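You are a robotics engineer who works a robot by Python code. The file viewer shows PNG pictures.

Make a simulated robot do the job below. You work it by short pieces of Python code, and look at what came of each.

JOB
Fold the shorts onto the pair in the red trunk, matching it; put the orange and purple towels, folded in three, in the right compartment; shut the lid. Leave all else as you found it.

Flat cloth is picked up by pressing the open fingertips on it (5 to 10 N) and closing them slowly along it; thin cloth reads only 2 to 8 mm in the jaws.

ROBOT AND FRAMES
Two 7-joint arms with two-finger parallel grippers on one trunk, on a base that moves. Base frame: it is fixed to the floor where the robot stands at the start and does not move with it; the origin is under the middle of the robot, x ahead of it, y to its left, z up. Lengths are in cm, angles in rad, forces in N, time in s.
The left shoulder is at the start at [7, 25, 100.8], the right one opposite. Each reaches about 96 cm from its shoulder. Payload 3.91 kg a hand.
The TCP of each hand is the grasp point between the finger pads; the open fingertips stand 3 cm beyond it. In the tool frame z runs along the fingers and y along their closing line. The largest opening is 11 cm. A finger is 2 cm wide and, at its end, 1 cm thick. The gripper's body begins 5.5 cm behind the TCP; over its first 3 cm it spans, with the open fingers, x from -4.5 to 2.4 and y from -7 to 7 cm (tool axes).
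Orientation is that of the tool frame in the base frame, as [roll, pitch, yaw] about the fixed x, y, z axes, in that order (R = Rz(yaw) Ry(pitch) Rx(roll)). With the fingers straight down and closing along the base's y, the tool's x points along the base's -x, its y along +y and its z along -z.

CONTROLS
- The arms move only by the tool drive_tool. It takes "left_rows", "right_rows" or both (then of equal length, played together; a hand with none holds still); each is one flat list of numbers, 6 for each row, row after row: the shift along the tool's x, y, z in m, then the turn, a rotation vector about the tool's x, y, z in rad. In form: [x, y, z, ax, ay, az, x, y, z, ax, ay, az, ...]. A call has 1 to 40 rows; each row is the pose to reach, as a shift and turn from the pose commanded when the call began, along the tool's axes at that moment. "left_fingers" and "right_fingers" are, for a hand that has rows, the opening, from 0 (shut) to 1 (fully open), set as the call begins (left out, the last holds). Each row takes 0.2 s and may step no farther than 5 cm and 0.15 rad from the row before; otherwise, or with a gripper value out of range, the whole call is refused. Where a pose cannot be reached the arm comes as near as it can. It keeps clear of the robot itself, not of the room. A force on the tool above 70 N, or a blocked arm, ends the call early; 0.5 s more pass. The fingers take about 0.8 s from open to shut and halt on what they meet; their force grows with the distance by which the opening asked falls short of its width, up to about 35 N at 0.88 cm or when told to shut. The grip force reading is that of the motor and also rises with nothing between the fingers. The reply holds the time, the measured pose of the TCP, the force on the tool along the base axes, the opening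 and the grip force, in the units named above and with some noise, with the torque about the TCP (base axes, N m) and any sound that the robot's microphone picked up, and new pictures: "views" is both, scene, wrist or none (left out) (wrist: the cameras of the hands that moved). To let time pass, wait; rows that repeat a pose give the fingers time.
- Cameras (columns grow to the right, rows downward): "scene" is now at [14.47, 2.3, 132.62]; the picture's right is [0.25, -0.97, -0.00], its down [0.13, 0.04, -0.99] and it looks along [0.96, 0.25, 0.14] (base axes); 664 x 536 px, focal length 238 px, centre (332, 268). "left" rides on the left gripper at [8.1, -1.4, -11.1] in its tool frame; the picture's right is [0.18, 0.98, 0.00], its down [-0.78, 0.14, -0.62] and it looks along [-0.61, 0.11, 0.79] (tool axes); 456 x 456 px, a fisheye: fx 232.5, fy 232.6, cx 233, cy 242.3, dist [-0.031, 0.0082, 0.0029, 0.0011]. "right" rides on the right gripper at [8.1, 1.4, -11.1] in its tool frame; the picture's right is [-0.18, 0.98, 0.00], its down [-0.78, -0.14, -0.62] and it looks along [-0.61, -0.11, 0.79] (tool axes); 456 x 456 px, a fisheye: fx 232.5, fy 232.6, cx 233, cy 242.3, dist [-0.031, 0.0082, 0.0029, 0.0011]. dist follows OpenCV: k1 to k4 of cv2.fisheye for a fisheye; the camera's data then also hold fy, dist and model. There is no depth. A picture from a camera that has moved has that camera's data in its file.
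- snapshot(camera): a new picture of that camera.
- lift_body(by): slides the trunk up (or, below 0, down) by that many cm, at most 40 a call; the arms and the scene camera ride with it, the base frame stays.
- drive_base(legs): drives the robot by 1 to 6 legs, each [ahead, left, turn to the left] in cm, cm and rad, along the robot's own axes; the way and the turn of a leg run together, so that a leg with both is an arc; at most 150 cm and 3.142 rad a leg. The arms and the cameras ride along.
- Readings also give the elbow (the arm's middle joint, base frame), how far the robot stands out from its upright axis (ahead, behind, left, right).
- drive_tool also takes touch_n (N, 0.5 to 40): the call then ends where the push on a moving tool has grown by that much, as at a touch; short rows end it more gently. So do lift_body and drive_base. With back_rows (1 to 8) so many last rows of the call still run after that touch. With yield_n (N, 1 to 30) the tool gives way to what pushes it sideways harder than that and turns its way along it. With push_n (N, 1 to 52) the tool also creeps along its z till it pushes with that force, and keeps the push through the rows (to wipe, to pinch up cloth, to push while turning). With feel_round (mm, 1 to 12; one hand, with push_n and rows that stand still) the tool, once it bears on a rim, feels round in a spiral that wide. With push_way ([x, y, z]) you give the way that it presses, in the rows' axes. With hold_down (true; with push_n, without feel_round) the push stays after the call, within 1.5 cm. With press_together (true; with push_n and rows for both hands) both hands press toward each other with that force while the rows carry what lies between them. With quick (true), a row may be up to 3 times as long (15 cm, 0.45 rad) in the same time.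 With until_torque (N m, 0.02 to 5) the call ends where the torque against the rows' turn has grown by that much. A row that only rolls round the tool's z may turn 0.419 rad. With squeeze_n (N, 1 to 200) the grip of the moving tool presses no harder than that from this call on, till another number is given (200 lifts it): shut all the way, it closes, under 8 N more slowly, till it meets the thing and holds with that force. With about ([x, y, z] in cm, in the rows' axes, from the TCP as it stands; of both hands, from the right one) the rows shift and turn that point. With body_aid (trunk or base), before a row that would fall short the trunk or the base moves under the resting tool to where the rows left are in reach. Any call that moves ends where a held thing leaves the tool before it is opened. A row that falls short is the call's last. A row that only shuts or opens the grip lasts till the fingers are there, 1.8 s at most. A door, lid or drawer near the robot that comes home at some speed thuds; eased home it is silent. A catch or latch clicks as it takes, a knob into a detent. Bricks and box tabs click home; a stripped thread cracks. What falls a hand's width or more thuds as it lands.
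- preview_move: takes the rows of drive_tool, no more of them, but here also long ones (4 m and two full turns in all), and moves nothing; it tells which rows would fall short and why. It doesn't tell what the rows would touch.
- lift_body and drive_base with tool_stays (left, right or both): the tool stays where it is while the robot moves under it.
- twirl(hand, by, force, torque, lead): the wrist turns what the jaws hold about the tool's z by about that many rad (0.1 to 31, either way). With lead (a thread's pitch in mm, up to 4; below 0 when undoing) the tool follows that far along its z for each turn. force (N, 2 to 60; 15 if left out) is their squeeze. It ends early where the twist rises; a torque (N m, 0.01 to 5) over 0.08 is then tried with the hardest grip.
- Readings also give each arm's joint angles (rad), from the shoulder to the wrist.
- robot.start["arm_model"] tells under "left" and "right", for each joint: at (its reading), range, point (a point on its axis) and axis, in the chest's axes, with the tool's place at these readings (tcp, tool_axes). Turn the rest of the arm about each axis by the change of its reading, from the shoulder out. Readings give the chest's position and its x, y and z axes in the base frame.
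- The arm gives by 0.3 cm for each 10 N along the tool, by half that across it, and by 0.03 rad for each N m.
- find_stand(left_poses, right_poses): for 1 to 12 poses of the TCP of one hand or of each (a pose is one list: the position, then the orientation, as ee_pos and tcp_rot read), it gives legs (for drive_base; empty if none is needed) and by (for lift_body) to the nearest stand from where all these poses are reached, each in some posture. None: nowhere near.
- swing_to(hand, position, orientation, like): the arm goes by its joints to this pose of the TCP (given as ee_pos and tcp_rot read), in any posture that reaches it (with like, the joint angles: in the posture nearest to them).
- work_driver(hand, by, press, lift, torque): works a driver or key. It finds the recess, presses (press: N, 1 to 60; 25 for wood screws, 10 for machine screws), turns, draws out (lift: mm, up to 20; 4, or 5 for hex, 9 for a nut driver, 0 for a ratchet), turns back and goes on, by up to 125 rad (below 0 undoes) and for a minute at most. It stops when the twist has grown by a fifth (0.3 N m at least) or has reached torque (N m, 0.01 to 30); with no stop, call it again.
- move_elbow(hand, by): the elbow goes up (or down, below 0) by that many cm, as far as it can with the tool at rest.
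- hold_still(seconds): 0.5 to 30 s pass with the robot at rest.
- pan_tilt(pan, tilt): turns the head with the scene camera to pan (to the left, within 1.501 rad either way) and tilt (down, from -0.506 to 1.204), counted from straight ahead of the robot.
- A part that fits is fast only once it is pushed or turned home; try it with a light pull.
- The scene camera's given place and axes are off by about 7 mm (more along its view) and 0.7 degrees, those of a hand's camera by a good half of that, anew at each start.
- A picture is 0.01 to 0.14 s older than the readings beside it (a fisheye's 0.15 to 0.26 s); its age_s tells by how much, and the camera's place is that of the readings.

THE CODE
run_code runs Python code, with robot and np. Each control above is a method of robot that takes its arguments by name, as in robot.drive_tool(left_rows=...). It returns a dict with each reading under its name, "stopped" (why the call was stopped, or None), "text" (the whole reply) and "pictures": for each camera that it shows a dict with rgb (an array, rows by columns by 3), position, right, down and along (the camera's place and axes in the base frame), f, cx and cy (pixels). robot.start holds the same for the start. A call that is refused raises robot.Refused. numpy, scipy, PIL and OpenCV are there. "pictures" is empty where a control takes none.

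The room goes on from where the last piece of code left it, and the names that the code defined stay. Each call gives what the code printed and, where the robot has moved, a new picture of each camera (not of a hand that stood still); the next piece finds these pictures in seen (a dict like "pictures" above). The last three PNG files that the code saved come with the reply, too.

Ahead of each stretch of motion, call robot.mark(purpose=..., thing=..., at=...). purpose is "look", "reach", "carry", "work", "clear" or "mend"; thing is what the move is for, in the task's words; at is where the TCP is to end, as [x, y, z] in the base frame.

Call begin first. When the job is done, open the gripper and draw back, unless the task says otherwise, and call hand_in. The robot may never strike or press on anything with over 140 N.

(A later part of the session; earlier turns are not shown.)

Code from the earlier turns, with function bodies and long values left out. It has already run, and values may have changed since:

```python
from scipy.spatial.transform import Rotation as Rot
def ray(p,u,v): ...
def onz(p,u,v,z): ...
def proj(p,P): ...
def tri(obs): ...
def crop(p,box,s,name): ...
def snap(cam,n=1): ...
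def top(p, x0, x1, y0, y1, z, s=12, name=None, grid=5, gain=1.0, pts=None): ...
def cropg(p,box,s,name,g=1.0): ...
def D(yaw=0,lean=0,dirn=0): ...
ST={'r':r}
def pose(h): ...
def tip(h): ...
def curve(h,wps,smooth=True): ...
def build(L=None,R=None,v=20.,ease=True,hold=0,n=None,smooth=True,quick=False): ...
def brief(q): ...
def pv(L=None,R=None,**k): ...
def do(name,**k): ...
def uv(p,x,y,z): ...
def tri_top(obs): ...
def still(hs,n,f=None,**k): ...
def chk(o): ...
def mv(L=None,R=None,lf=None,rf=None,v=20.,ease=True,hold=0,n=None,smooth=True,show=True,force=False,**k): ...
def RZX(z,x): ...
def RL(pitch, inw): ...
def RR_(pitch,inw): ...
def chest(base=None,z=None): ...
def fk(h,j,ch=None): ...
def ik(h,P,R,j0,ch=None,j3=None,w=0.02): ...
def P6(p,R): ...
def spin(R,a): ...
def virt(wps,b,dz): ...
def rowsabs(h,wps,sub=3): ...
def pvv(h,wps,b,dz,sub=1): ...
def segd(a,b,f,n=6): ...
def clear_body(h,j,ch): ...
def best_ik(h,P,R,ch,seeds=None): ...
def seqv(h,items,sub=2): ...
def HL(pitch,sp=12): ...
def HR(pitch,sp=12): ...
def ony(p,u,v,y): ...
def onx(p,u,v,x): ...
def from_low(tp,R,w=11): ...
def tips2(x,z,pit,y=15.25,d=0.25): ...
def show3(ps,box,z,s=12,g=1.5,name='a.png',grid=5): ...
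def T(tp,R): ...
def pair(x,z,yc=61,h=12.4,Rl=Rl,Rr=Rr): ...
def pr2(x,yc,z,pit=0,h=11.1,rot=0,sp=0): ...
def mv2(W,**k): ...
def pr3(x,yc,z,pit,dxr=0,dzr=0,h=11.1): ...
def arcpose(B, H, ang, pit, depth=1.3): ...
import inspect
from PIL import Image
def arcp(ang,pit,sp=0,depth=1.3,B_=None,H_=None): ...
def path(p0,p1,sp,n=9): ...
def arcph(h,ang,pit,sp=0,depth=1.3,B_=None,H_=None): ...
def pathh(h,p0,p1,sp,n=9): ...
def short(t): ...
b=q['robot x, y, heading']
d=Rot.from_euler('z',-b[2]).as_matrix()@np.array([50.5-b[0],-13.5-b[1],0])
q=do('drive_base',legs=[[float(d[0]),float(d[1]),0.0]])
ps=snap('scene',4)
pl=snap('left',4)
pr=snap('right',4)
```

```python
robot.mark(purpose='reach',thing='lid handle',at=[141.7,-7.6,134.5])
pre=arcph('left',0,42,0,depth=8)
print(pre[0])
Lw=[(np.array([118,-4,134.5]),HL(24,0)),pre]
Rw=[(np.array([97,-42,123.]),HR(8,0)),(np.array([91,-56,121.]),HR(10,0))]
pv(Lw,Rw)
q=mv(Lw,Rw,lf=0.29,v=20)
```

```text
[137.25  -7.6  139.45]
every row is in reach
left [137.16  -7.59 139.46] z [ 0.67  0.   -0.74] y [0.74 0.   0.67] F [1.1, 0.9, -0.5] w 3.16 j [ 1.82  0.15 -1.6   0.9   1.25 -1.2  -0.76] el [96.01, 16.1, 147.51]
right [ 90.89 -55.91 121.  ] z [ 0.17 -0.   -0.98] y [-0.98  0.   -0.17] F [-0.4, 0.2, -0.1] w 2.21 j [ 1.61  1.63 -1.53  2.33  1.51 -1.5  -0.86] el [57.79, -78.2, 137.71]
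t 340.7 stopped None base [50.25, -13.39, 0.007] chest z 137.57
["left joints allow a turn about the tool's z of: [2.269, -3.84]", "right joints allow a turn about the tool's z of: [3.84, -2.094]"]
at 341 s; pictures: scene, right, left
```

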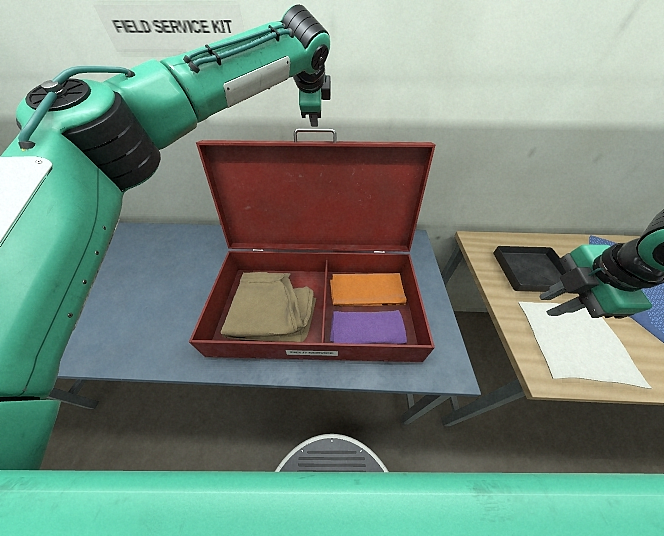

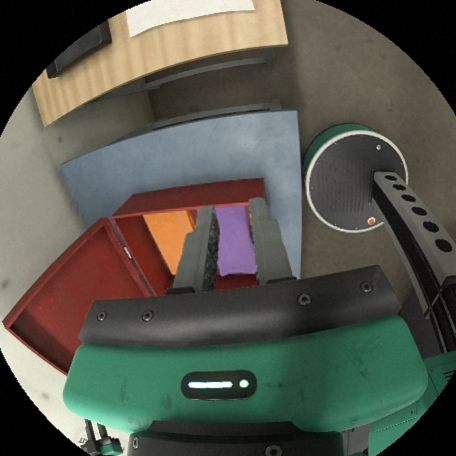

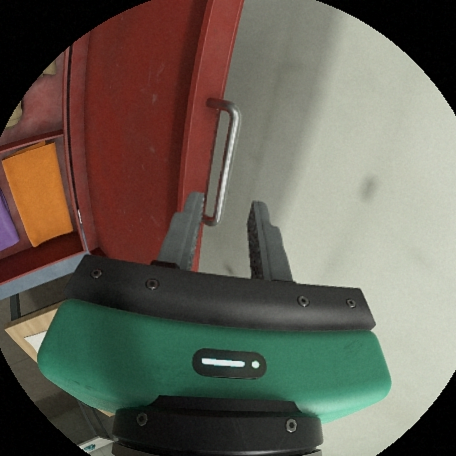

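```python
from PIL import ImageDraw
pl=snap('left',4); ps=snap('scene',4); PL2,PS2=pl,ps
def over(p,box,s,name,lines=(),pts=(),g=1.0):
    im=Image.fromarray(np.clip(p['rgb']*g,0,255).astype(np.uint8)).crop(box).resize(((box[2]-box[0])*s,(box[3]-box[1])*s),Image.LANCZOS)
    d=ImageDraw.Draw(im)
    f=lambda uv:((uv[0]+.5-box[0])*s,(uv[1]+.5-box[1])*s)
    for a,b,c in lines:
        P=np.linspace(a,b,20); uv=proj(p,P); d.line([f(x) for x in uv],fill=c,width=1)
    for P,c in pts:
        u,v=f(proj(p,np.array(P,float))[0]); d.ellipse([u-3,v-3,u+3,v+3],outline=c)
    im.save(name)
p0,R0=pose('left')
over(pl,(160,80,290,250),7,'a.png',lines=[([142.6,-1.9,133.5],[142.6,-13.5,133.5],'lime'),([140.4,10,130.3],[140.4,-25,130.3],'cyan')],
     pts=[(p0+R0@[1,1.58,3],'yellow'),(p0+R0@[1,-1.58,3],'yellow'),([142.6,-7.6,133.5],'lime')])
over(ps,(280,95,355,155),14,'b.png',lines=[([142.6,-1.9,133.5],[142.6,-13.5,133.5],'lime')],pts=[(p0+R0@[0,1.58,3],'yellow'),(p0+R0@[0,-1.58,3],'yellow')])
```

```text
at 341 s; pictures: a.png, b.png
```

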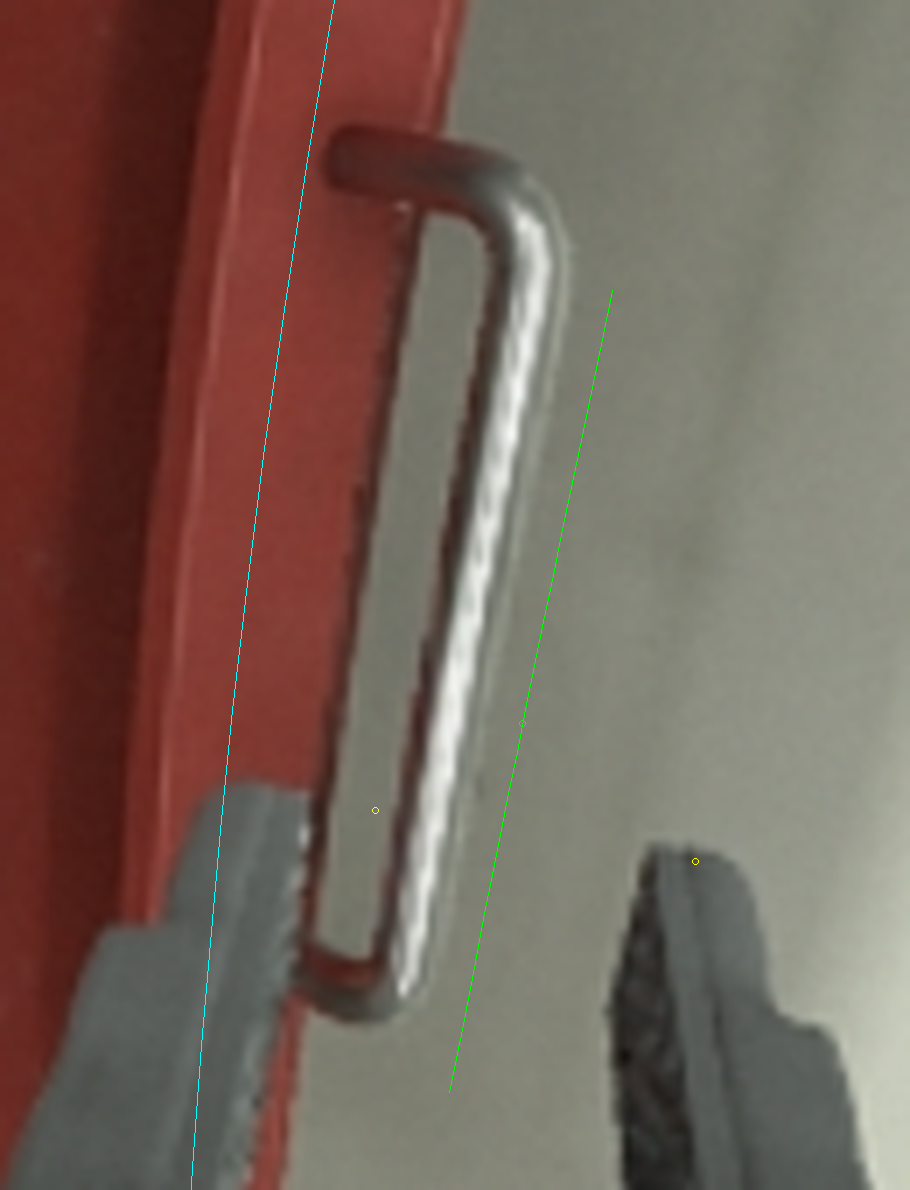

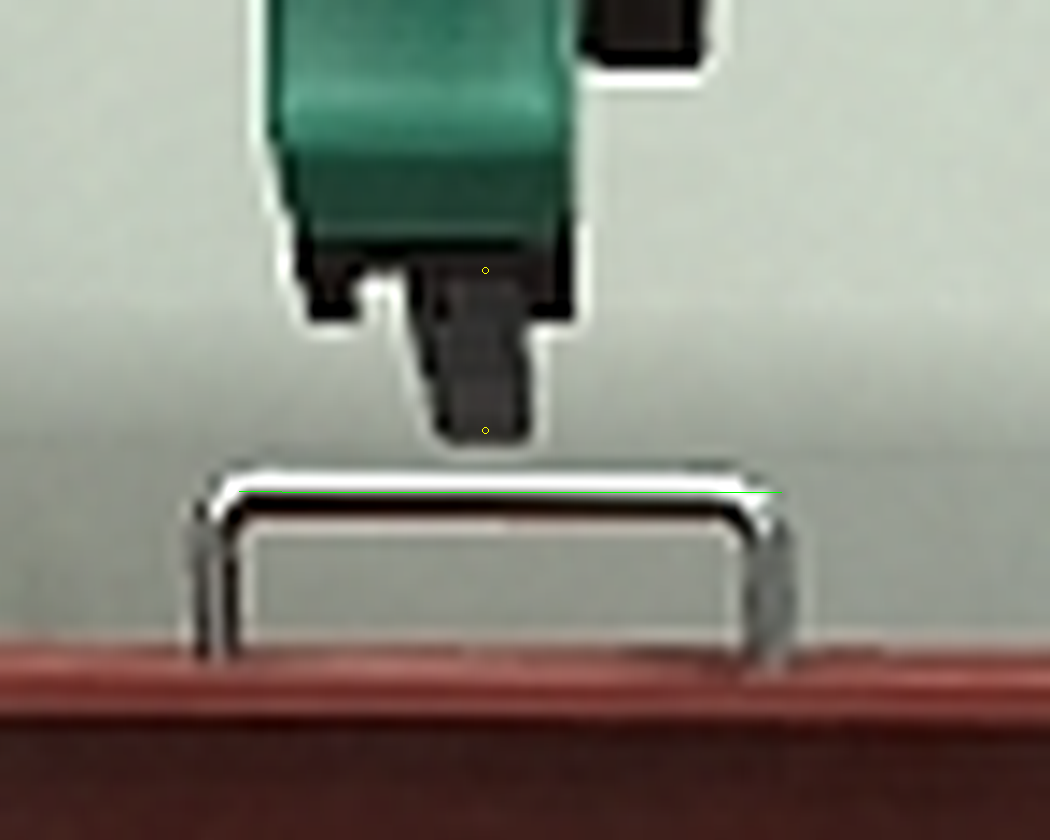

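```python
robot.mark(purpose='reach',thing='lid handle',at=[141.6,-7.3,134.0])
B=np.array([142.3,-7.3,133.23])
w=arcph('left',0,42,0,depth=2.9)
q=mv([w],lf=0.23,v=8,touch_n=5)
pl=snap('left',4); ps=snap('scene',4); PL3,PS3=pl,ps
p0,R0=pose('left')
over(pl,(160,80,290,280),6,'a.png',lines=[(B+[0,5.75,0],B-[0,5.75,0],'lime')],
     pts=[(p0+R0@[1,1.26,3],'yellow'),(p0+R0@[1,-1.26,3],'yellow'),(B,'lime')])
over(ps,(280,95,355,155),14,'b.png',lines=[(B+[0,5.75,0],B-[0,5.75,0],'lime')],pts=[(p0+R0@[0,1.26,3],'yellow'),(p0+R0@[0,-1.26,3],'yellow')])
```

```text
left [140.38  -7.4  135.43] z [ 0.67  0.   -0.74] y [ 0.74 -0.    0.67] F [0.7, 0.6, -0.5] w 2.58 j [ 1.75  0.08 -1.59  0.74  1.23 -1.12 -0.83] el [96.79, 13.59, 144.8]
right [ 90.93 -55.93 120.98] z [ 0.17 -0.   -0.98] y [-0.98  0.   -0.17] F [-0.2, 0.2, 0.0] w 2.21 j [ 1.61  1.63 -1.53  2.33  1.51 -1.5  -0.86] el [57.79, -78.2, 137.71]
t 343.3 stopped None base [50.26, -13.39, 0.007] chest z 137.58
["left joints allow a turn about the tool's z of: [2.094, -4.014]"]
at 343 s; pictures: scene, left, a.png, b.png
```

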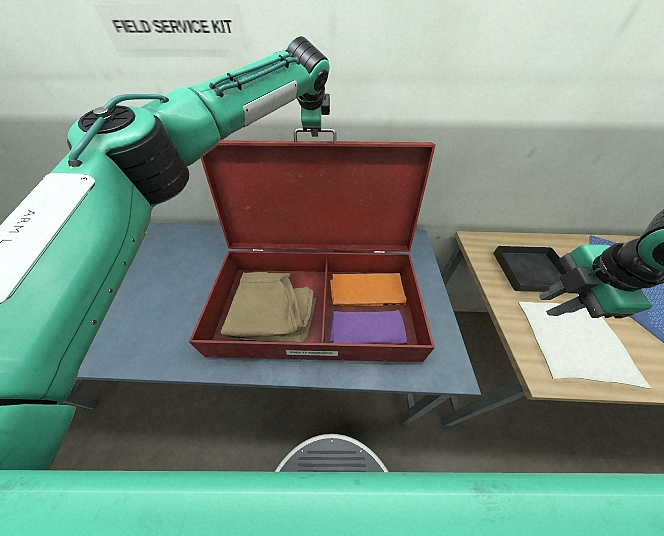

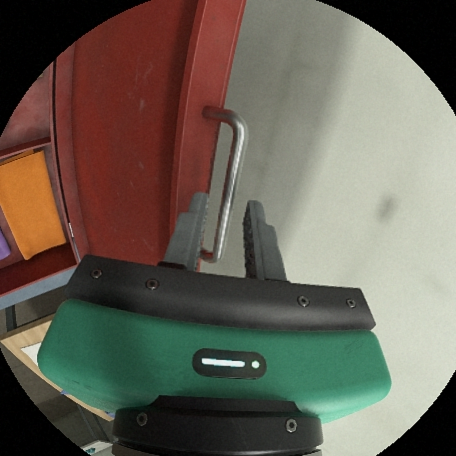

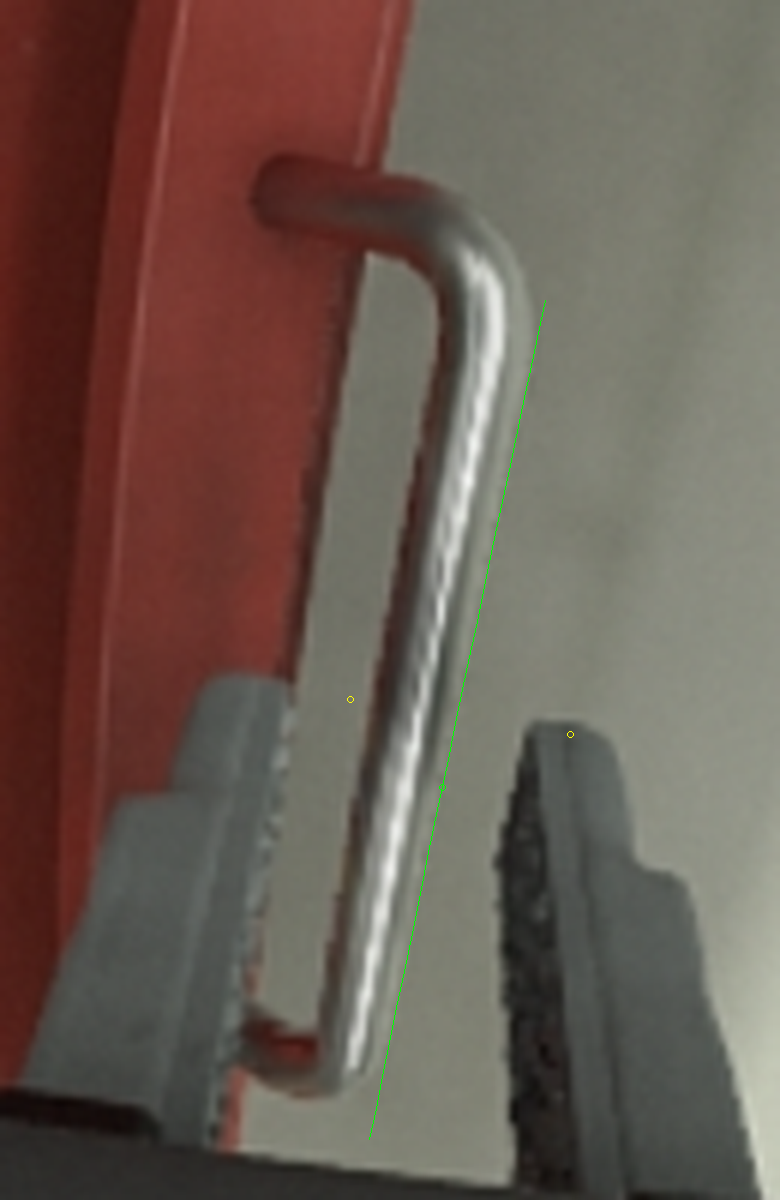

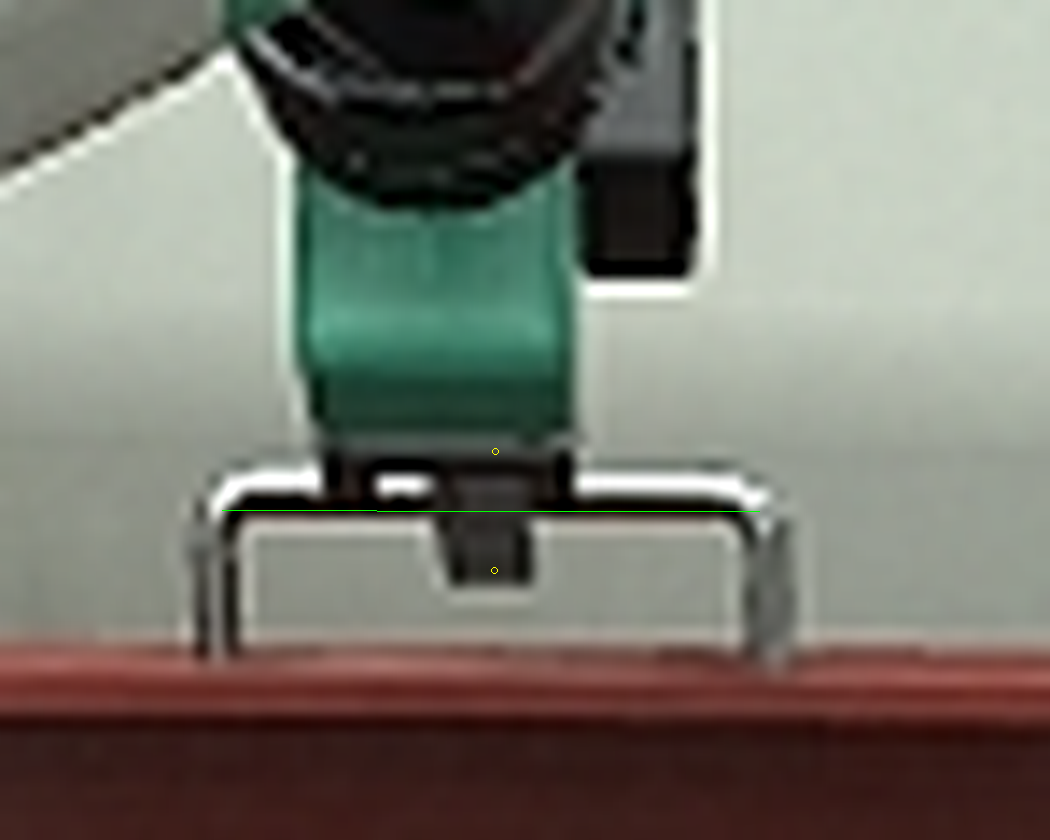

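```python
f2=lambda u,v:(PL2,160+u/7-.5,80+v/7-.5)
f3=lambda u,v:(PL3,160+u/6-.5,80+v/6-.5)
p0,R0=pose('left')
for nm,a,b in [('near corner',(533,188),(489,228)),('far corner',(395,1005),(340,1078)),('near base',(345,157),(272,192)),('far leg outer',(360,1022),(305,1096)),('near leg outer',(400,130),(330,160))]:
    r=tri([f2(*a),f3(*b)])
    P=r[0] if isinstance(r,tuple) else r
    print(nm,r,'tool',(np.array(P)-p0)@R0)
# angular width of the bar
from scipy.ndimage import map_coordinates
for nm,p,y in (('2',PL2,150),('3',PL3,165)):
    print(nm,np.round(p['rgb'][y,212:245].mean(1)).astype(int))
```

```text
near corner (array([140.98,  -0.78, 133.58]), [0.011853452093914892, 0.01185345209392423]) tool [ 6.62 -0.81  1.79]
far corner (array([142.29, -12.52, 132.42]), [0.025021138818438995, 0.02502113881840197]) tool [-5.12 -0.6   3.51]
near base (array([139.32,  -0.72, 132.5 ]), [0.0203826023517668, 0.020382602351711014]) tool [ 6.68 -2.76  1.46]
far leg outer (array([141.82, -12.77, 132.26]), [0.03028051934270583, 0.03028051934267436]) tool [-5.37 -1.06  3.31]
near leg outer (array([139.33,  -0.31, 133.25]), [0.01236363687848436, 0.012363636878490155]) tool [ 7.08 -2.25  0.92]
2 [ 55  52 102 116 115 113 114 114 112 113 115 121  73  53  56  85 155 173
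 208 204 157 120 135 131 126 123 126 124 124 123 124 124 125]
3 [ 47  66 114 112 110 108 109 110 110 111 110 110 110 111 109  87  39  52
  58  70 100 149 162 194 217 210 131 122 131 142 143 123 121]
at 343 s; pictures: none, as the robot has not moved
```

```python
p0,R0=pose('left')
B=p0+3.3*R0[:,2]; print(B)
robot.mark(purpose='reach',thing='lid handle',at=list(map(float,B-1.2*R0[:,2])))
q=mv([arcph('left',0,42,0,depth=1.2)],lf=0.175,v=5,touch_n=4)
if not q['stopped']:
    q=still(['left'],3,0.0,squeeze_n=16); brief(q)
    print(q['text'])
pl=snap('left',3); PL4=pl
over(pl,(160,80,290,300),5,'a.png')
```

```text
[142.6   -7.39 132.99]
left [141.77  -7.3  133.88] z [ 0.67 -0.   -0.74] y [0.74 0.   0.67] F [0.8, 1.0, -0.6] w 1.97 j [ 1.72  0.04 -1.58  0.64  1.23 -1.09 -0.89] el [97.0, 12.02, 143.7]
right [ 90.92 -55.92 120.99] z [ 0.17 -0.   -0.98] y [-0.98  0.   -0.17] F [-0.2, 0.3, 0.0] w 2.21 j [ 1.61  1.63 -1.53  2.33  1.51 -1.5  -0.86] el [57.79, -78.2, 137.71]
t 344.9 stopped None base [50.26, -13.39, 0.007] chest z 137.57
["left joints allow a turn about the tool's z of: [2.094, -4.014]"]
left [141.77  -7.37 133.82] z [ 0.67 -0.   -0.75] y [ 0.75 -0.01  0.67] F [-0.5, -0.2, -0.8] w 0.99 j [ 1.72  0.04 -1.58  0.63  1.24 -1.09 -0.91] el [97.0, 11.81, 143.69]
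right [ 90.93 -55.93 120.98] z [ 0.17 -0.   -0.98] y [-0.98  0.   -0.17] F [-0.1, 0.2, -0.1] w 2.21 j [ 1.61  1.63 -1.53  2.33  1.51 -1.5  -0.86] el [57.79, -78.22, 137.6]
t 346.2 stopped None base [50.25, -13.39, 0.007] chest z 137.57
["left joints allow a turn about the tool's z of: [2.094, -4.014]"]
time_s: 346.2
left_ee_pos: [141.77, -7.37, 133.82]
left_tcp_rot: [2.414, -0.005, 1.562]
left_force: [-0.5, -0.2, -0.8]
left_mean force: [0.15, 0.31, -0.81]
left_ft_torque: [0.05, 0.05, -0.2]
left_gripper_width: 0.99
left_finger_force: 16.2
left_joint angles: [1.724, 0.038, -1.581, 0.634, 1.236, -1.089, -0.908]
left_elbow: [97.0, 11.81, 143.69]
right_ee_pos: [90.93, -55.93, 120.98]
right_tcp_rot: [-2.967, 0.0, -1.573]
right_force: [-0.1, 0.2, -0.1]
right_mean force: [-0.15, 0.23, -0.03]
right_ft_torque: [-0.03, -0.01, 0.0]
right_gripper_width: 2.21
right_finger_force: 0.0
right_joint angles: [1.606, 1.63, -1.527, 2.328, 1.506, -1.496, -0.86]
right_elbow: [57.79, -78.22, 137.6]
left joints allow a turn about the tool's z of: [2.094, -4.014]
trunk travel left (down, up): [-81.1, 12.9]
robot x, y, heading: [50.25, -13.39, 0.007]
stands out: [94.0, 29.0, 32.0, 73.0]
chest position: [51.15, -13.45, 137.57]
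chest axes: [[1.0, 0.0083, -0.0038], [-0.0083, 1.0, 0.0019], [0.0038, -0.0019, 1.0]]
head pan, tilt: [0.002, 0.848]
at 346 s; pictures: scene, left, a.png
```

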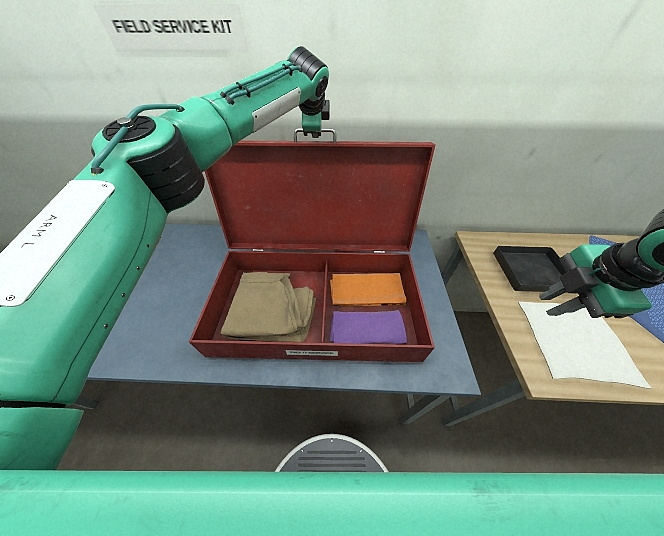

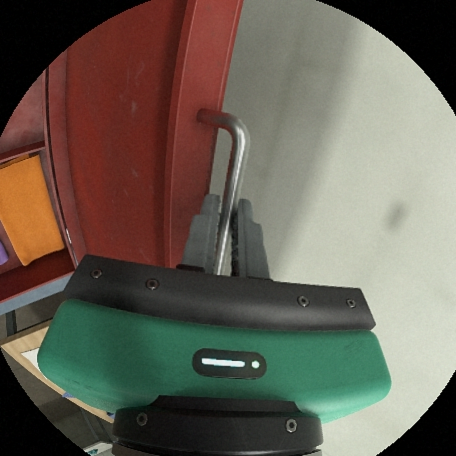

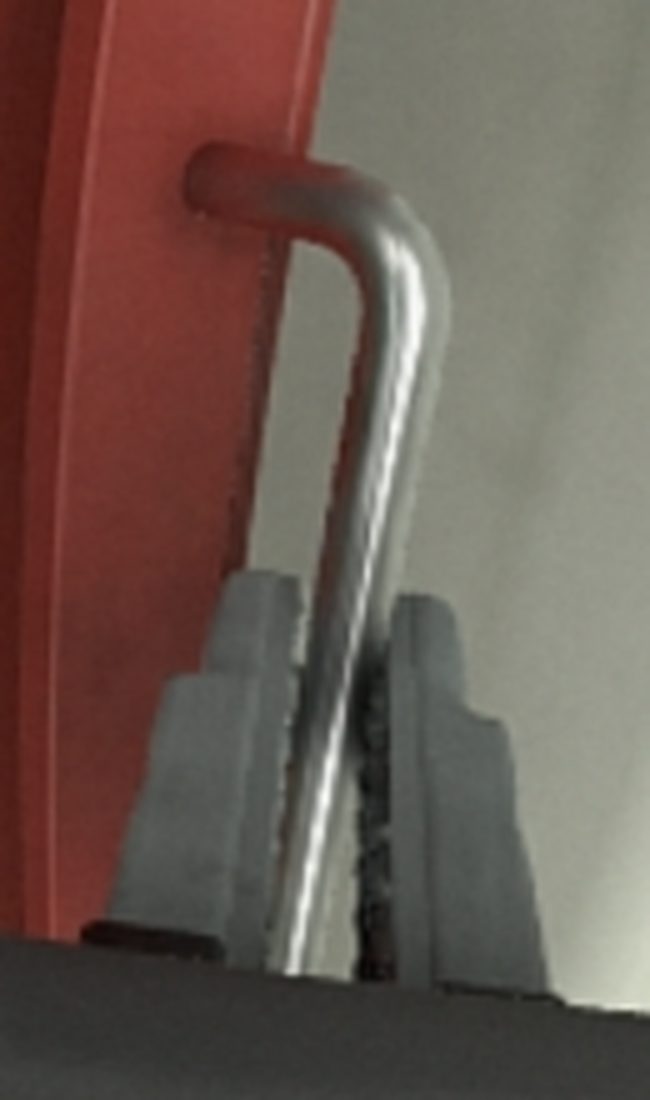

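```python
p0,R0=pose('left')
B=p0+1.2*R0[:,2]; H=np.array([131.4,B[1],92.8]); print(B,np.linalg.norm(B-H))
pit=lambda a:42+(55-42)*a/103.6
arc=lambda a0,a1,n:[arcph('left',a,pit(a),0,depth=1.2) for a in np.linspace(a0,a1,n+1)[1:]]
pv(arc(0,104.5,20))
robot.mark(purpose='work',thing='trunk lid',at=list(map(float,arcph('left',103.6,55,0,depth=1.2)[0])))
def rep(q,a):
    F=np.array(q['left_force']); P=arcph('left',a,pit(a),0,depth=0)[0]; r=(P-H)/np.linalg.norm(P-H); t=np.array([-r[2],0,r[0]])
    print('a',a,'F radial %.1f tangential(closing+) %.1f y %.1f'%(F@r,F@t,F[1]),'tq',q['left_ft_torque'],'w',q['left_gripper_width'],[l for l in q['text'].split('\n') if 'sound' in l or 'hear' in l])
    return F@r,F@t
q=mv(arc(0,4,2),v=5,touch_n=22,ease=False); fr,ft=rep(q,4)
if not q['stopped'] and abs(fr)<12 and abs(ft)<15:
    q=mv(arc(4,38,9),v=14); fr,ft=rep(q,38)
pl=snap('left',3); PL5=pl
over(pl,(160,80,290,300),5,'a.png')
```

```text
[142.57  -7.37 132.92] 41.64915344525665
every row is in reach
left [139.    -7.33 134.45] z [ 0.68  0.   -0.73] y [ 0.73 -0.    0.68] F [2.6, 0.1, -3.3] w 0.99 j [ 1.76  0.14 -1.64  0.87  1.21 -1.11 -0.74] el [96.6, 15.81, 145.0]
right [ 90.97 -55.92 120.97] z [ 0.17 -0.   -0.98] y [-0.98  0.   -0.17] F [-0.2, 0.0, -0.1] w 2.21 j [ 1.61  1.63 -1.52  2.33  1.51 -1.5  -0.86] el [57.69, -78.22, 137.59]
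t 347.8 stopped None base [50.25, -13.39, 0.007] chest z 137.48
["left joints allow a turn about the tool's z of: [2.269, -3.84]"]
a 4 F radial -2.7 tangential(closing+) -3.2 y 0.1 tq [0.25, -0.05, -0.19] w 0.99 []
left [114.7   -7.12 131.94] z [ 0.72  0.01 -0.69] y [0.69 0.   0.72] F [4.7, 7.9, -11.7] w 0.99 j [ 1.85  0.48 -1.69  1.92  1.   -1.41 -0.06] el [92.29, 28.8, 147.6]
right [ 91.05 -55.79 120.99] z [ 0.17 -0.   -0.99] y [-0.99  0.   -0.17] F [-0.2, 0.0, -0.1] w 2.21 j [ 1.61  1.63 -1.53  2.33  1.51 -1.5  -0.86] el [57.69, -78.22, 137.59]
t 350.4 stopped None base [50.26, -13.39, 0.007] chest z 137.53
["left joints allow a turn about the tool's z of: [3.316, -4.363]"]
a 38 F radial -12.6 tangential(closing+) 0.1 y 7.9 tq [0.3, 0.1, -0.12] w 0.99 []
at 350 s; pictures: scene, left, a.png
```

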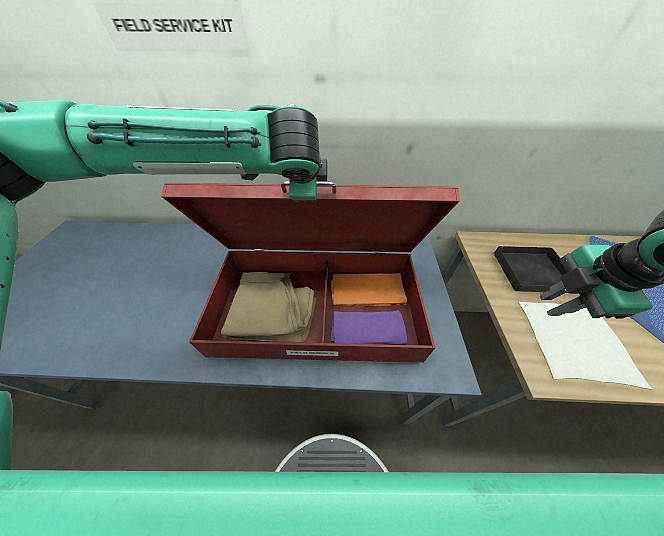

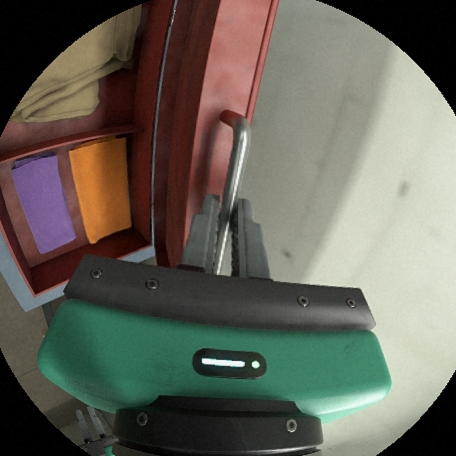

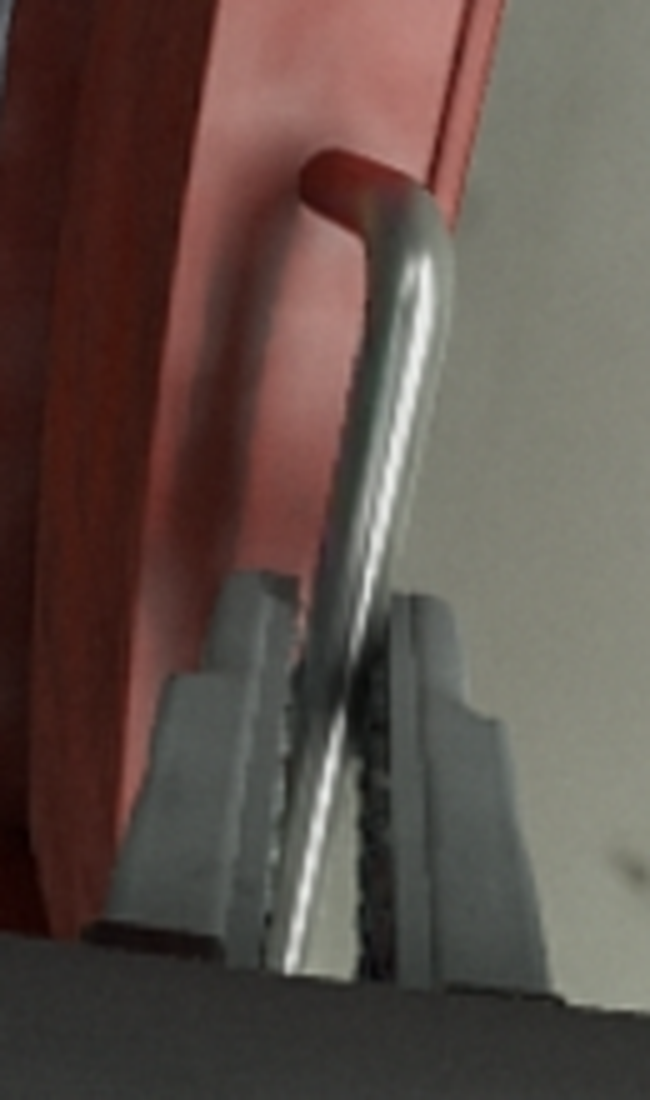

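```python
q=ST['r']; print(q['text'])
print('target',arcph('left',38,pit(38),0,depth=1.2)[0],'measured',q['left_ee_pos'])
ps=snap('scene',4); PS5=ps
over(ps,(150,160,480,380),4,'b.png')
```

```text
time_s: 350.4
left_ee_pos: [114.7, -7.12, 131.94]
left_tcp_rot: [2.337, -0.003, 1.58]
left_force: [4.7, 7.9, -11.7]
left_ft_torque: [0.3, 0.1, -0.12]
left_gripper_width: 0.99
left_finger_force: 17.4
left_joint angles: [1.855, 0.478, -1.691, 1.916, 1.002, -1.41, -0.058]
left_elbow: [92.29, 28.8, 147.6]
right_ee_pos: [91.05, -55.79, 120.99]
right_tcp_rot: [-2.969, -0.002, -1.573]
right_force: [-0.2, 0.0, -0.1]
right_ft_torque: [0.01, -0.02, -0.01]
right_gripper_width: 2.21
right_finger_force: 0.1
right_joint angles: [1.606, 1.634, -1.527, 2.328, 1.506, -1.496, -0.864]
right_elbow: [57.69, -78.22, 137.59]
left joints allow a turn about the tool's z of: [3.316, -4.363]
trunk travel left (down, up): [-81.1, 12.9]
robot x, y, heading: [50.26, -13.39, 0.007]
stands out: [67.0, 29.0, 49.0, 72.0]
chest position: [51.28, -13.19, 137.53]
chest axes: [[1.0, 0.0085, -0.0047], [-0.0085, 1.0, 0.0], [0.0047, 0.0001, 1.0]]
head pan, tilt: [0.002, 0.848]
target [114.62  -7.37 132.12] measured [114.7, -7.12, 131.94]
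at 350 s; pictures: b.png
```

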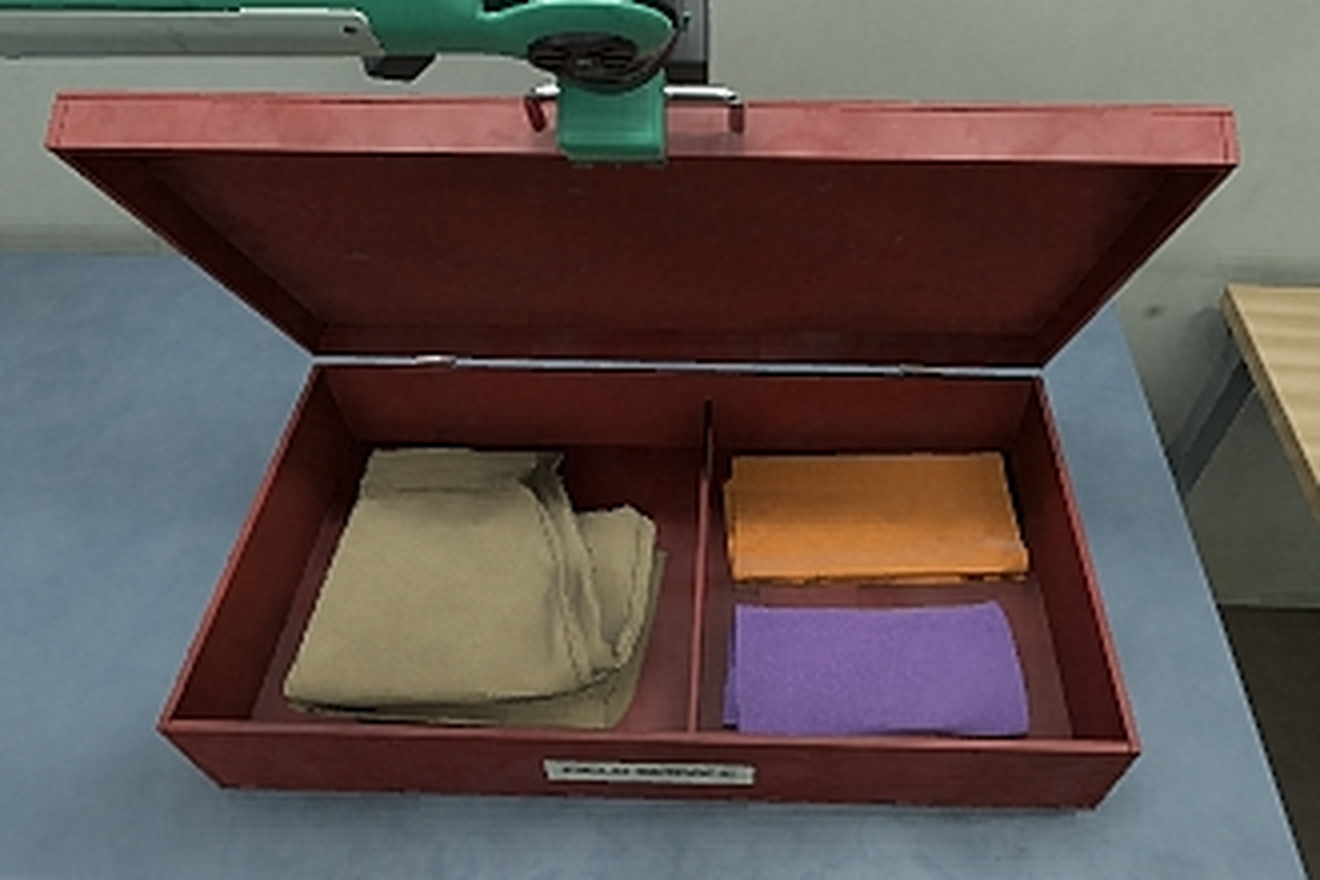

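```python
p0,R0=pose('left')
Bn=p0+1.2*R0[:,2]
H=np.array([131.8,0,92.8]); rad=np.hypot(*(Bn-H)[[0,2]]); th0=np.degrees(np.arctan2(Bn[2]-H[2],H[0]-Bn[0])); print(rad,th0)
def arc2(th,off=np.zeros(3),pitch=None):
    # th: elevation of the bar over the hinge, seen toward the robot
    P=np.array([H[0]-rad*np.cos(np.radians(th)),0,H[2]+rad*np.sin(np.radians(th))]); P[1]=Bn[1]+0.011*(Bn[0]-P[0])
    R=HL(pitch if pitch is not None else 55-(55-46.5)*(th-2)/65,0)
    return (P-1.2*R[:,2]+off,R)
def rep2(q):
    p,R=pose('left'); P=p+1.2*R[:,2]-H; P[1]=0; r=P/np.linalg.norm(P); t=np.array([-r[2],0,r[0]]); F=np.array(q['left_force'])
    print('th %.1f rad %.2f'%(np.degrees(np.arctan2(P[2],-P[0])),np.linalg.norm(P)),'F radial %.1f closing %.1f y %.1f'%(F@r,F@t,F[1]),'tq',q['left_ft_torque'],'w',q['left_gripper_width'],q['stopped'])
    return F@r,F@t,F[1],r
off=np.array([0.11,0.2,-0.27])
q=mv([arc2(t,off) for t in np.linspace(th0,30,10)[1:]],v=14); fr,ft,fy,r=rep2(q)
pl=snap('left',3); PL6=pl
over(pl,(160,80,290,300),5,'a.png')
```

```text
41.60630779287694 67.03212753925393
left [ 94.77  -6.96 114.36] z [ 0.78  0.   -0.62] y [0.62 0.   0.78] F [0.8, 7.2, -6.1] w 0.99 j [ 1.59  0.37 -1.98  2.42  0.5  -1.78  0.55] el [95.3, 24.79, 136.89]
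right [ 90.97 -55.83 120.99] z [ 0.17 -0.   -0.98] y [-0.98  0.   -0.17] F [-0.2, 0.1, -0.2] w 2.21 j [ 1.61  1.63 -1.52  2.32  1.52 -1.51 -0.86] el [57.78, -78.2, 137.2]
t 353.0 stopped None base [50.25, -13.39, 0.007] chest z 137.06
["left joints allow a turn about the tool's z of: [2.967, -4.189]"]
th 30.0 rad 41.66 F radial -3.7 closing 4.9 y 7.2 tq [0.3, 0.04, -0.03] w 0.99 None
at 353 s; pictures: scene, left, a.png
```

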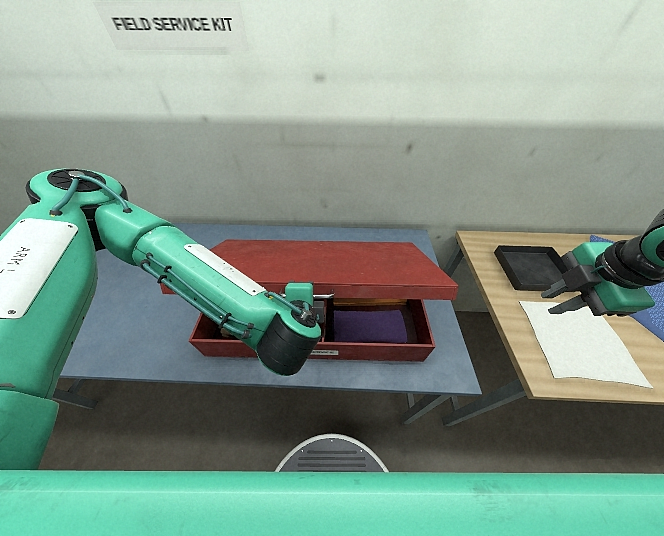

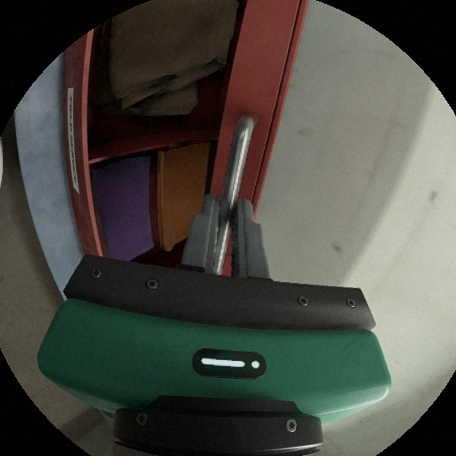

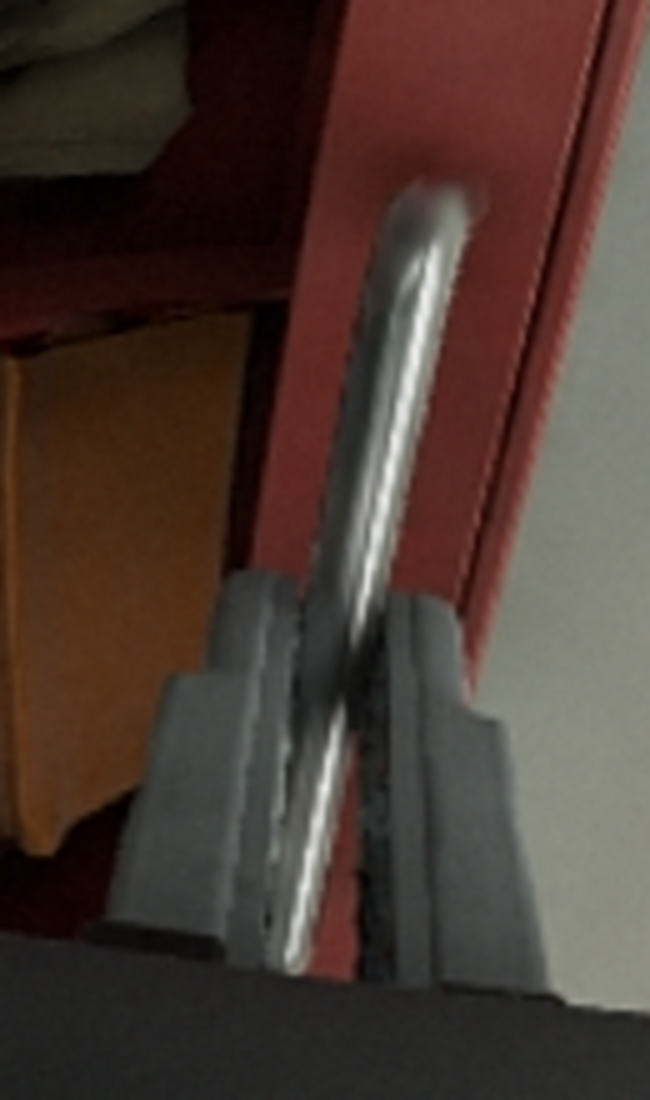

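```python
off=np.array([0.15,0.3,-0.05])
pv([arc2(t,off) for t in np.linspace(30,-1,10)[1:]])
q=mv([arc2(t,off) for t in np.linspace(30,6.5,7)[1:]],v=12); fr,ft,fy,r=rep2(q)
if not q['stopped'] and abs(fr)<14:
    p,R=pose('left')
    q=mv([(p+np.array([-0.15,0.1,-2.5]),R),(p+np.array([-0.15,0.1,-5.2]),R)],v=1.8,ease=False,touch_n=8); rep2(q)
    print(q['text'][-700:])
pl=snap('left',3); PL7=pl
over(pl,(120,40,330,300),4,'a.png')
```

```text
every row is in reach
left [89.6  -6.87 98.04] z [ 0.81 -0.01 -0.58] y [0.58 0.   0.81] F [-2.1, 5.2, -6.2] w 0.99 j [ 1.27  0.25 -2.31  2.24  0.06 -1.83  0.73] el [94.29, 20.61, 124.09]
right [ 90.93 -55.87 120.99] z [ 0.17 -0.   -0.98] y [-0.98  0.   -0.17] F [-0.1, -0.1, -0.2] w 2.21 j [ 1.61  1.63 -1.52  2.32  1.52 -1.51 -0.86] el [57.89, -78.19, 137.2]
t 355.5 stopped None base [50.26, -13.39, 0.007] chest z 137.02
["left joints allow a turn about the tool's z of: [4.014, -4.189]"]
th 6.3 rad 41.47 F radial 1.4 closing 6.4 y 5.2 tq [0.11, 0.1, -0.18] w 0.99 None
left [89.44 -6.84 95.37] z [ 0.81 -0.01 -0.58] y [0.58 0.   0.81] F [-1.5, 3.4, -5.8] w 0.99 j [ 1.1   0.34 -2.21  2.18 -0.09 -1.8   0.58] el [91.02, 23.8, 118.93]
right [ 90.92 -55.87 120.99] z [ 0.17 -0.   -0.98] y [-0.98  0.   -0.17] F [-0.5, 0.3, -0.1] w 2.21 j [ 1.61  1.63 -1.52  2.32  1.51 -1.51 -0.86] el [57.89, -78.19, 137.2]
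t 358.0 stopped stopped in row 10 (left hand): the force on the tool changed by as much as was asked; the commanded pose now lies on the row's line, as far along as the tool got base [50.26, -13.39, 0.007] chest z 137.12
["left joints allow a turn about the tool's z of: [4.014, -4.014]", "stopped in row 10 (left hand): the force on the tool changed by as much as was asked; the commanded pose now lies on the row's line, as far along as the tool got"]
th 2.6 rad 41.43 F radial 1.2 closing 5.9 y 3.4 tq [0.08, 0.12, 0.0] w 0.99 stopped in row 10 (left hand): the force on the tool changed by as much as was asked; the commanded pose now lies on the row's line, as far along as the tool got
ht_ft_torque: [-0.03, -0.04, -0.01]
right_gripper_width: 2.21
right_finger_force: 0.1
right_joint angles: [1.611, 1.627, -1.52, 2.323, 1.515, -1.506, -0.864]
right_elbow: [57.89, -78.19, 137.2]
left joints allow a turn about the tool's z of: [4.014, -4.014]
trunk travel left (down, up): [-80.7, 13.3]
robot x, y, heading: [50.26, -13.39, 0.007]
stands out: [50.0, 29.0, 44.0, 72.0]
chest position: [50.95, -13.32, 137.12]
chest axes: [[1.0, 0.0084, -0.0023], [-0.0084, 1.0, 0.0009], [0.0023, -0.0009, 1.0]]
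head pan, tilt: [0.002, 0.848]
stopped in row 10 (left hand): the force on the tool changed by as much as was asked; the commanded pose now lies on the row's line, as far along as the tool got
at 358 s; pictures: scene, left, a.png
```

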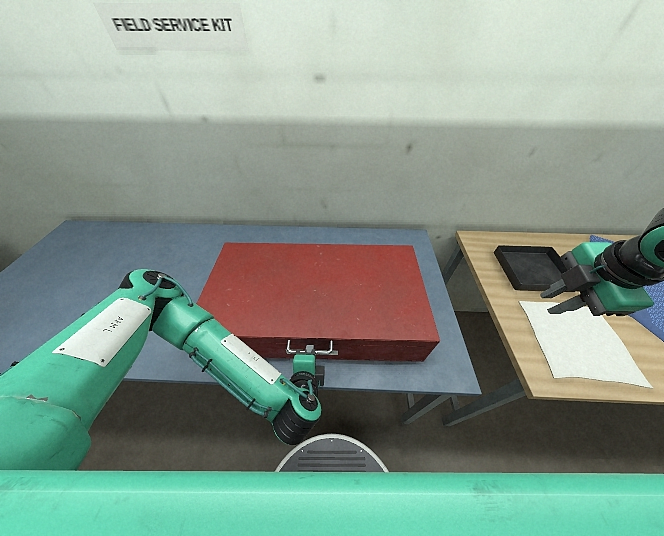

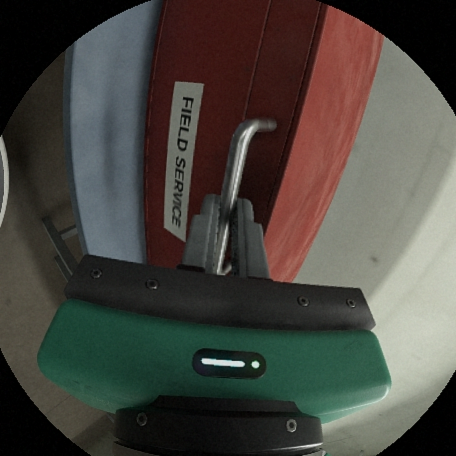

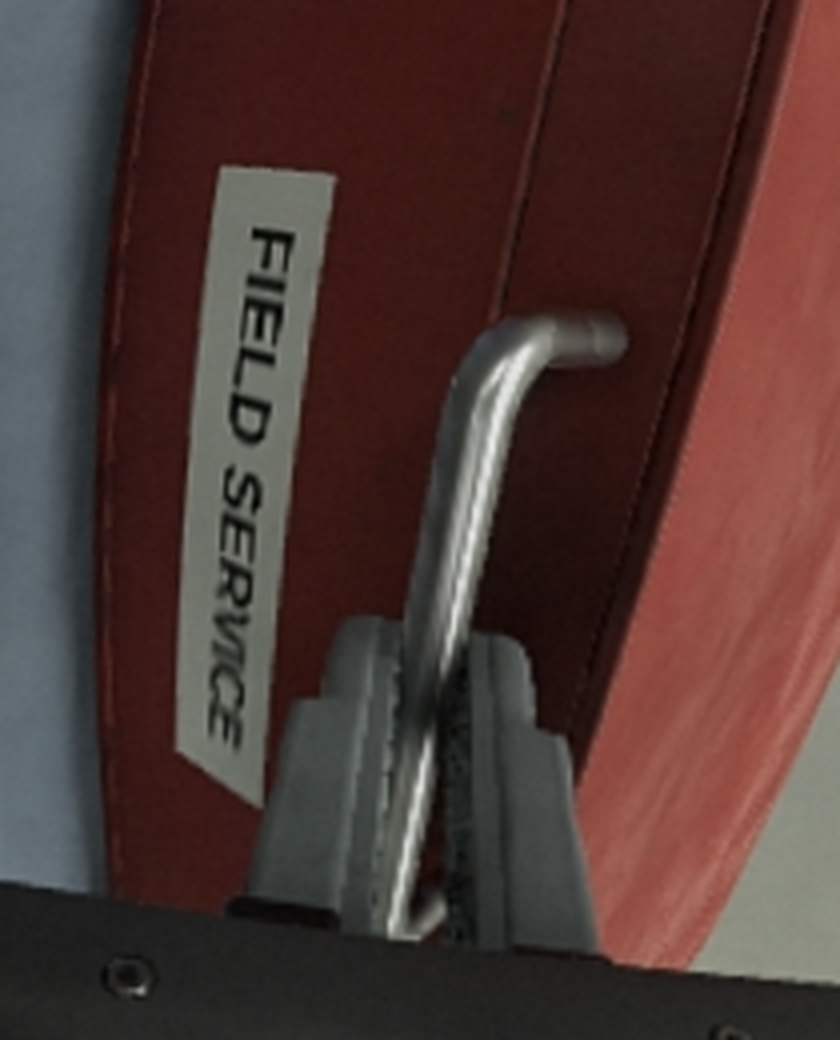

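```python
p,R=pose('left')
robot.mark(purpose='work',thing='trunk lid',at=list(map(float,p+[0,0,-0.35])))
q=mv([(p+np.array([0,0,-0.35]),R)],n=2,ease=False,hold=1); rep2(q)
print([l for l in q['text'].split('\n') if not l.startswith('right')])
pl=snap('left',4); ps=snap('scene',4); PL8=pl
over(pl,(190,0,330,200),5,'a.png',g=1.8)
over(ps,(180,225,450,375),5,'b.png',g=1.3)
```

```text
left [89.43 -6.84 95.35] z [ 0.82 -0.01 -0.57] y [0.57 0.   0.82] F [-1.8, 5.0, 7.0] w 0.99 j [ 1.1   0.34 -2.22  2.17 -0.1  -1.8   0.58] el [90.9, 23.79, 118.8]
right [ 90.86 -55.9  121.  ] z [ 0.17 -0.   -0.98] y [-0.98  0.   -0.17] F [-0.3, 0.1, -0.1] w 2.21 j [ 1.61  1.63 -1.52  2.32  1.51 -1.5  -0.86] el [57.9, -78.21, 137.31]
t 358.7 stopped None base [50.25, -13.39, 0.007] chest z 137.15
["left joints allow a turn about the tool's z of: [4.014, -4.014]"]
th 2.6 rad 41.43 F radial 2.1 closing -6.9 y 5.0 tq [0.04, -0.07, -0.09] w 0.99 None
['time_s: 358.7', 'left_ee_pos: [89.43, -6.84, 95.35]', 'left_tcp_rot: [2.182, 0.009, 1.562]', 'left_force: [-1.8, 5.0, 7.0]', 'left_ft_torque: [0.04, -0.07, -0.09]', 'left_gripper_width: 0.99', 'left_finger_force: 16.4', 'left_joint angles: [1.101, 0.335, -2.218, 2.175, -0.098, -1.805, 0.583]', 'left_elbow: [90.9, 23.79, 118.8]', "left joints allow a turn about the tool's z of: [4.014, -4.014]", 'trunk travel left (down, up): [-80.7, 13.3]', 'robot x, y, heading: [50.25, -13.39, 0.007]', 'stands out: [50.0, 29.0, 44.0, 72.0]', 'chest position: [50.86, -13.32, 137.15]', 'chest axes: [[1.0, 0.0084, -0.0016], [-0.0084, 1.0, 0.0009], [0.0016, -0.0009, 1.0]]', 'head pan, tilt: [0.002, 0.848]']
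at 359 s; pictures: scene, a.png, b.png
```

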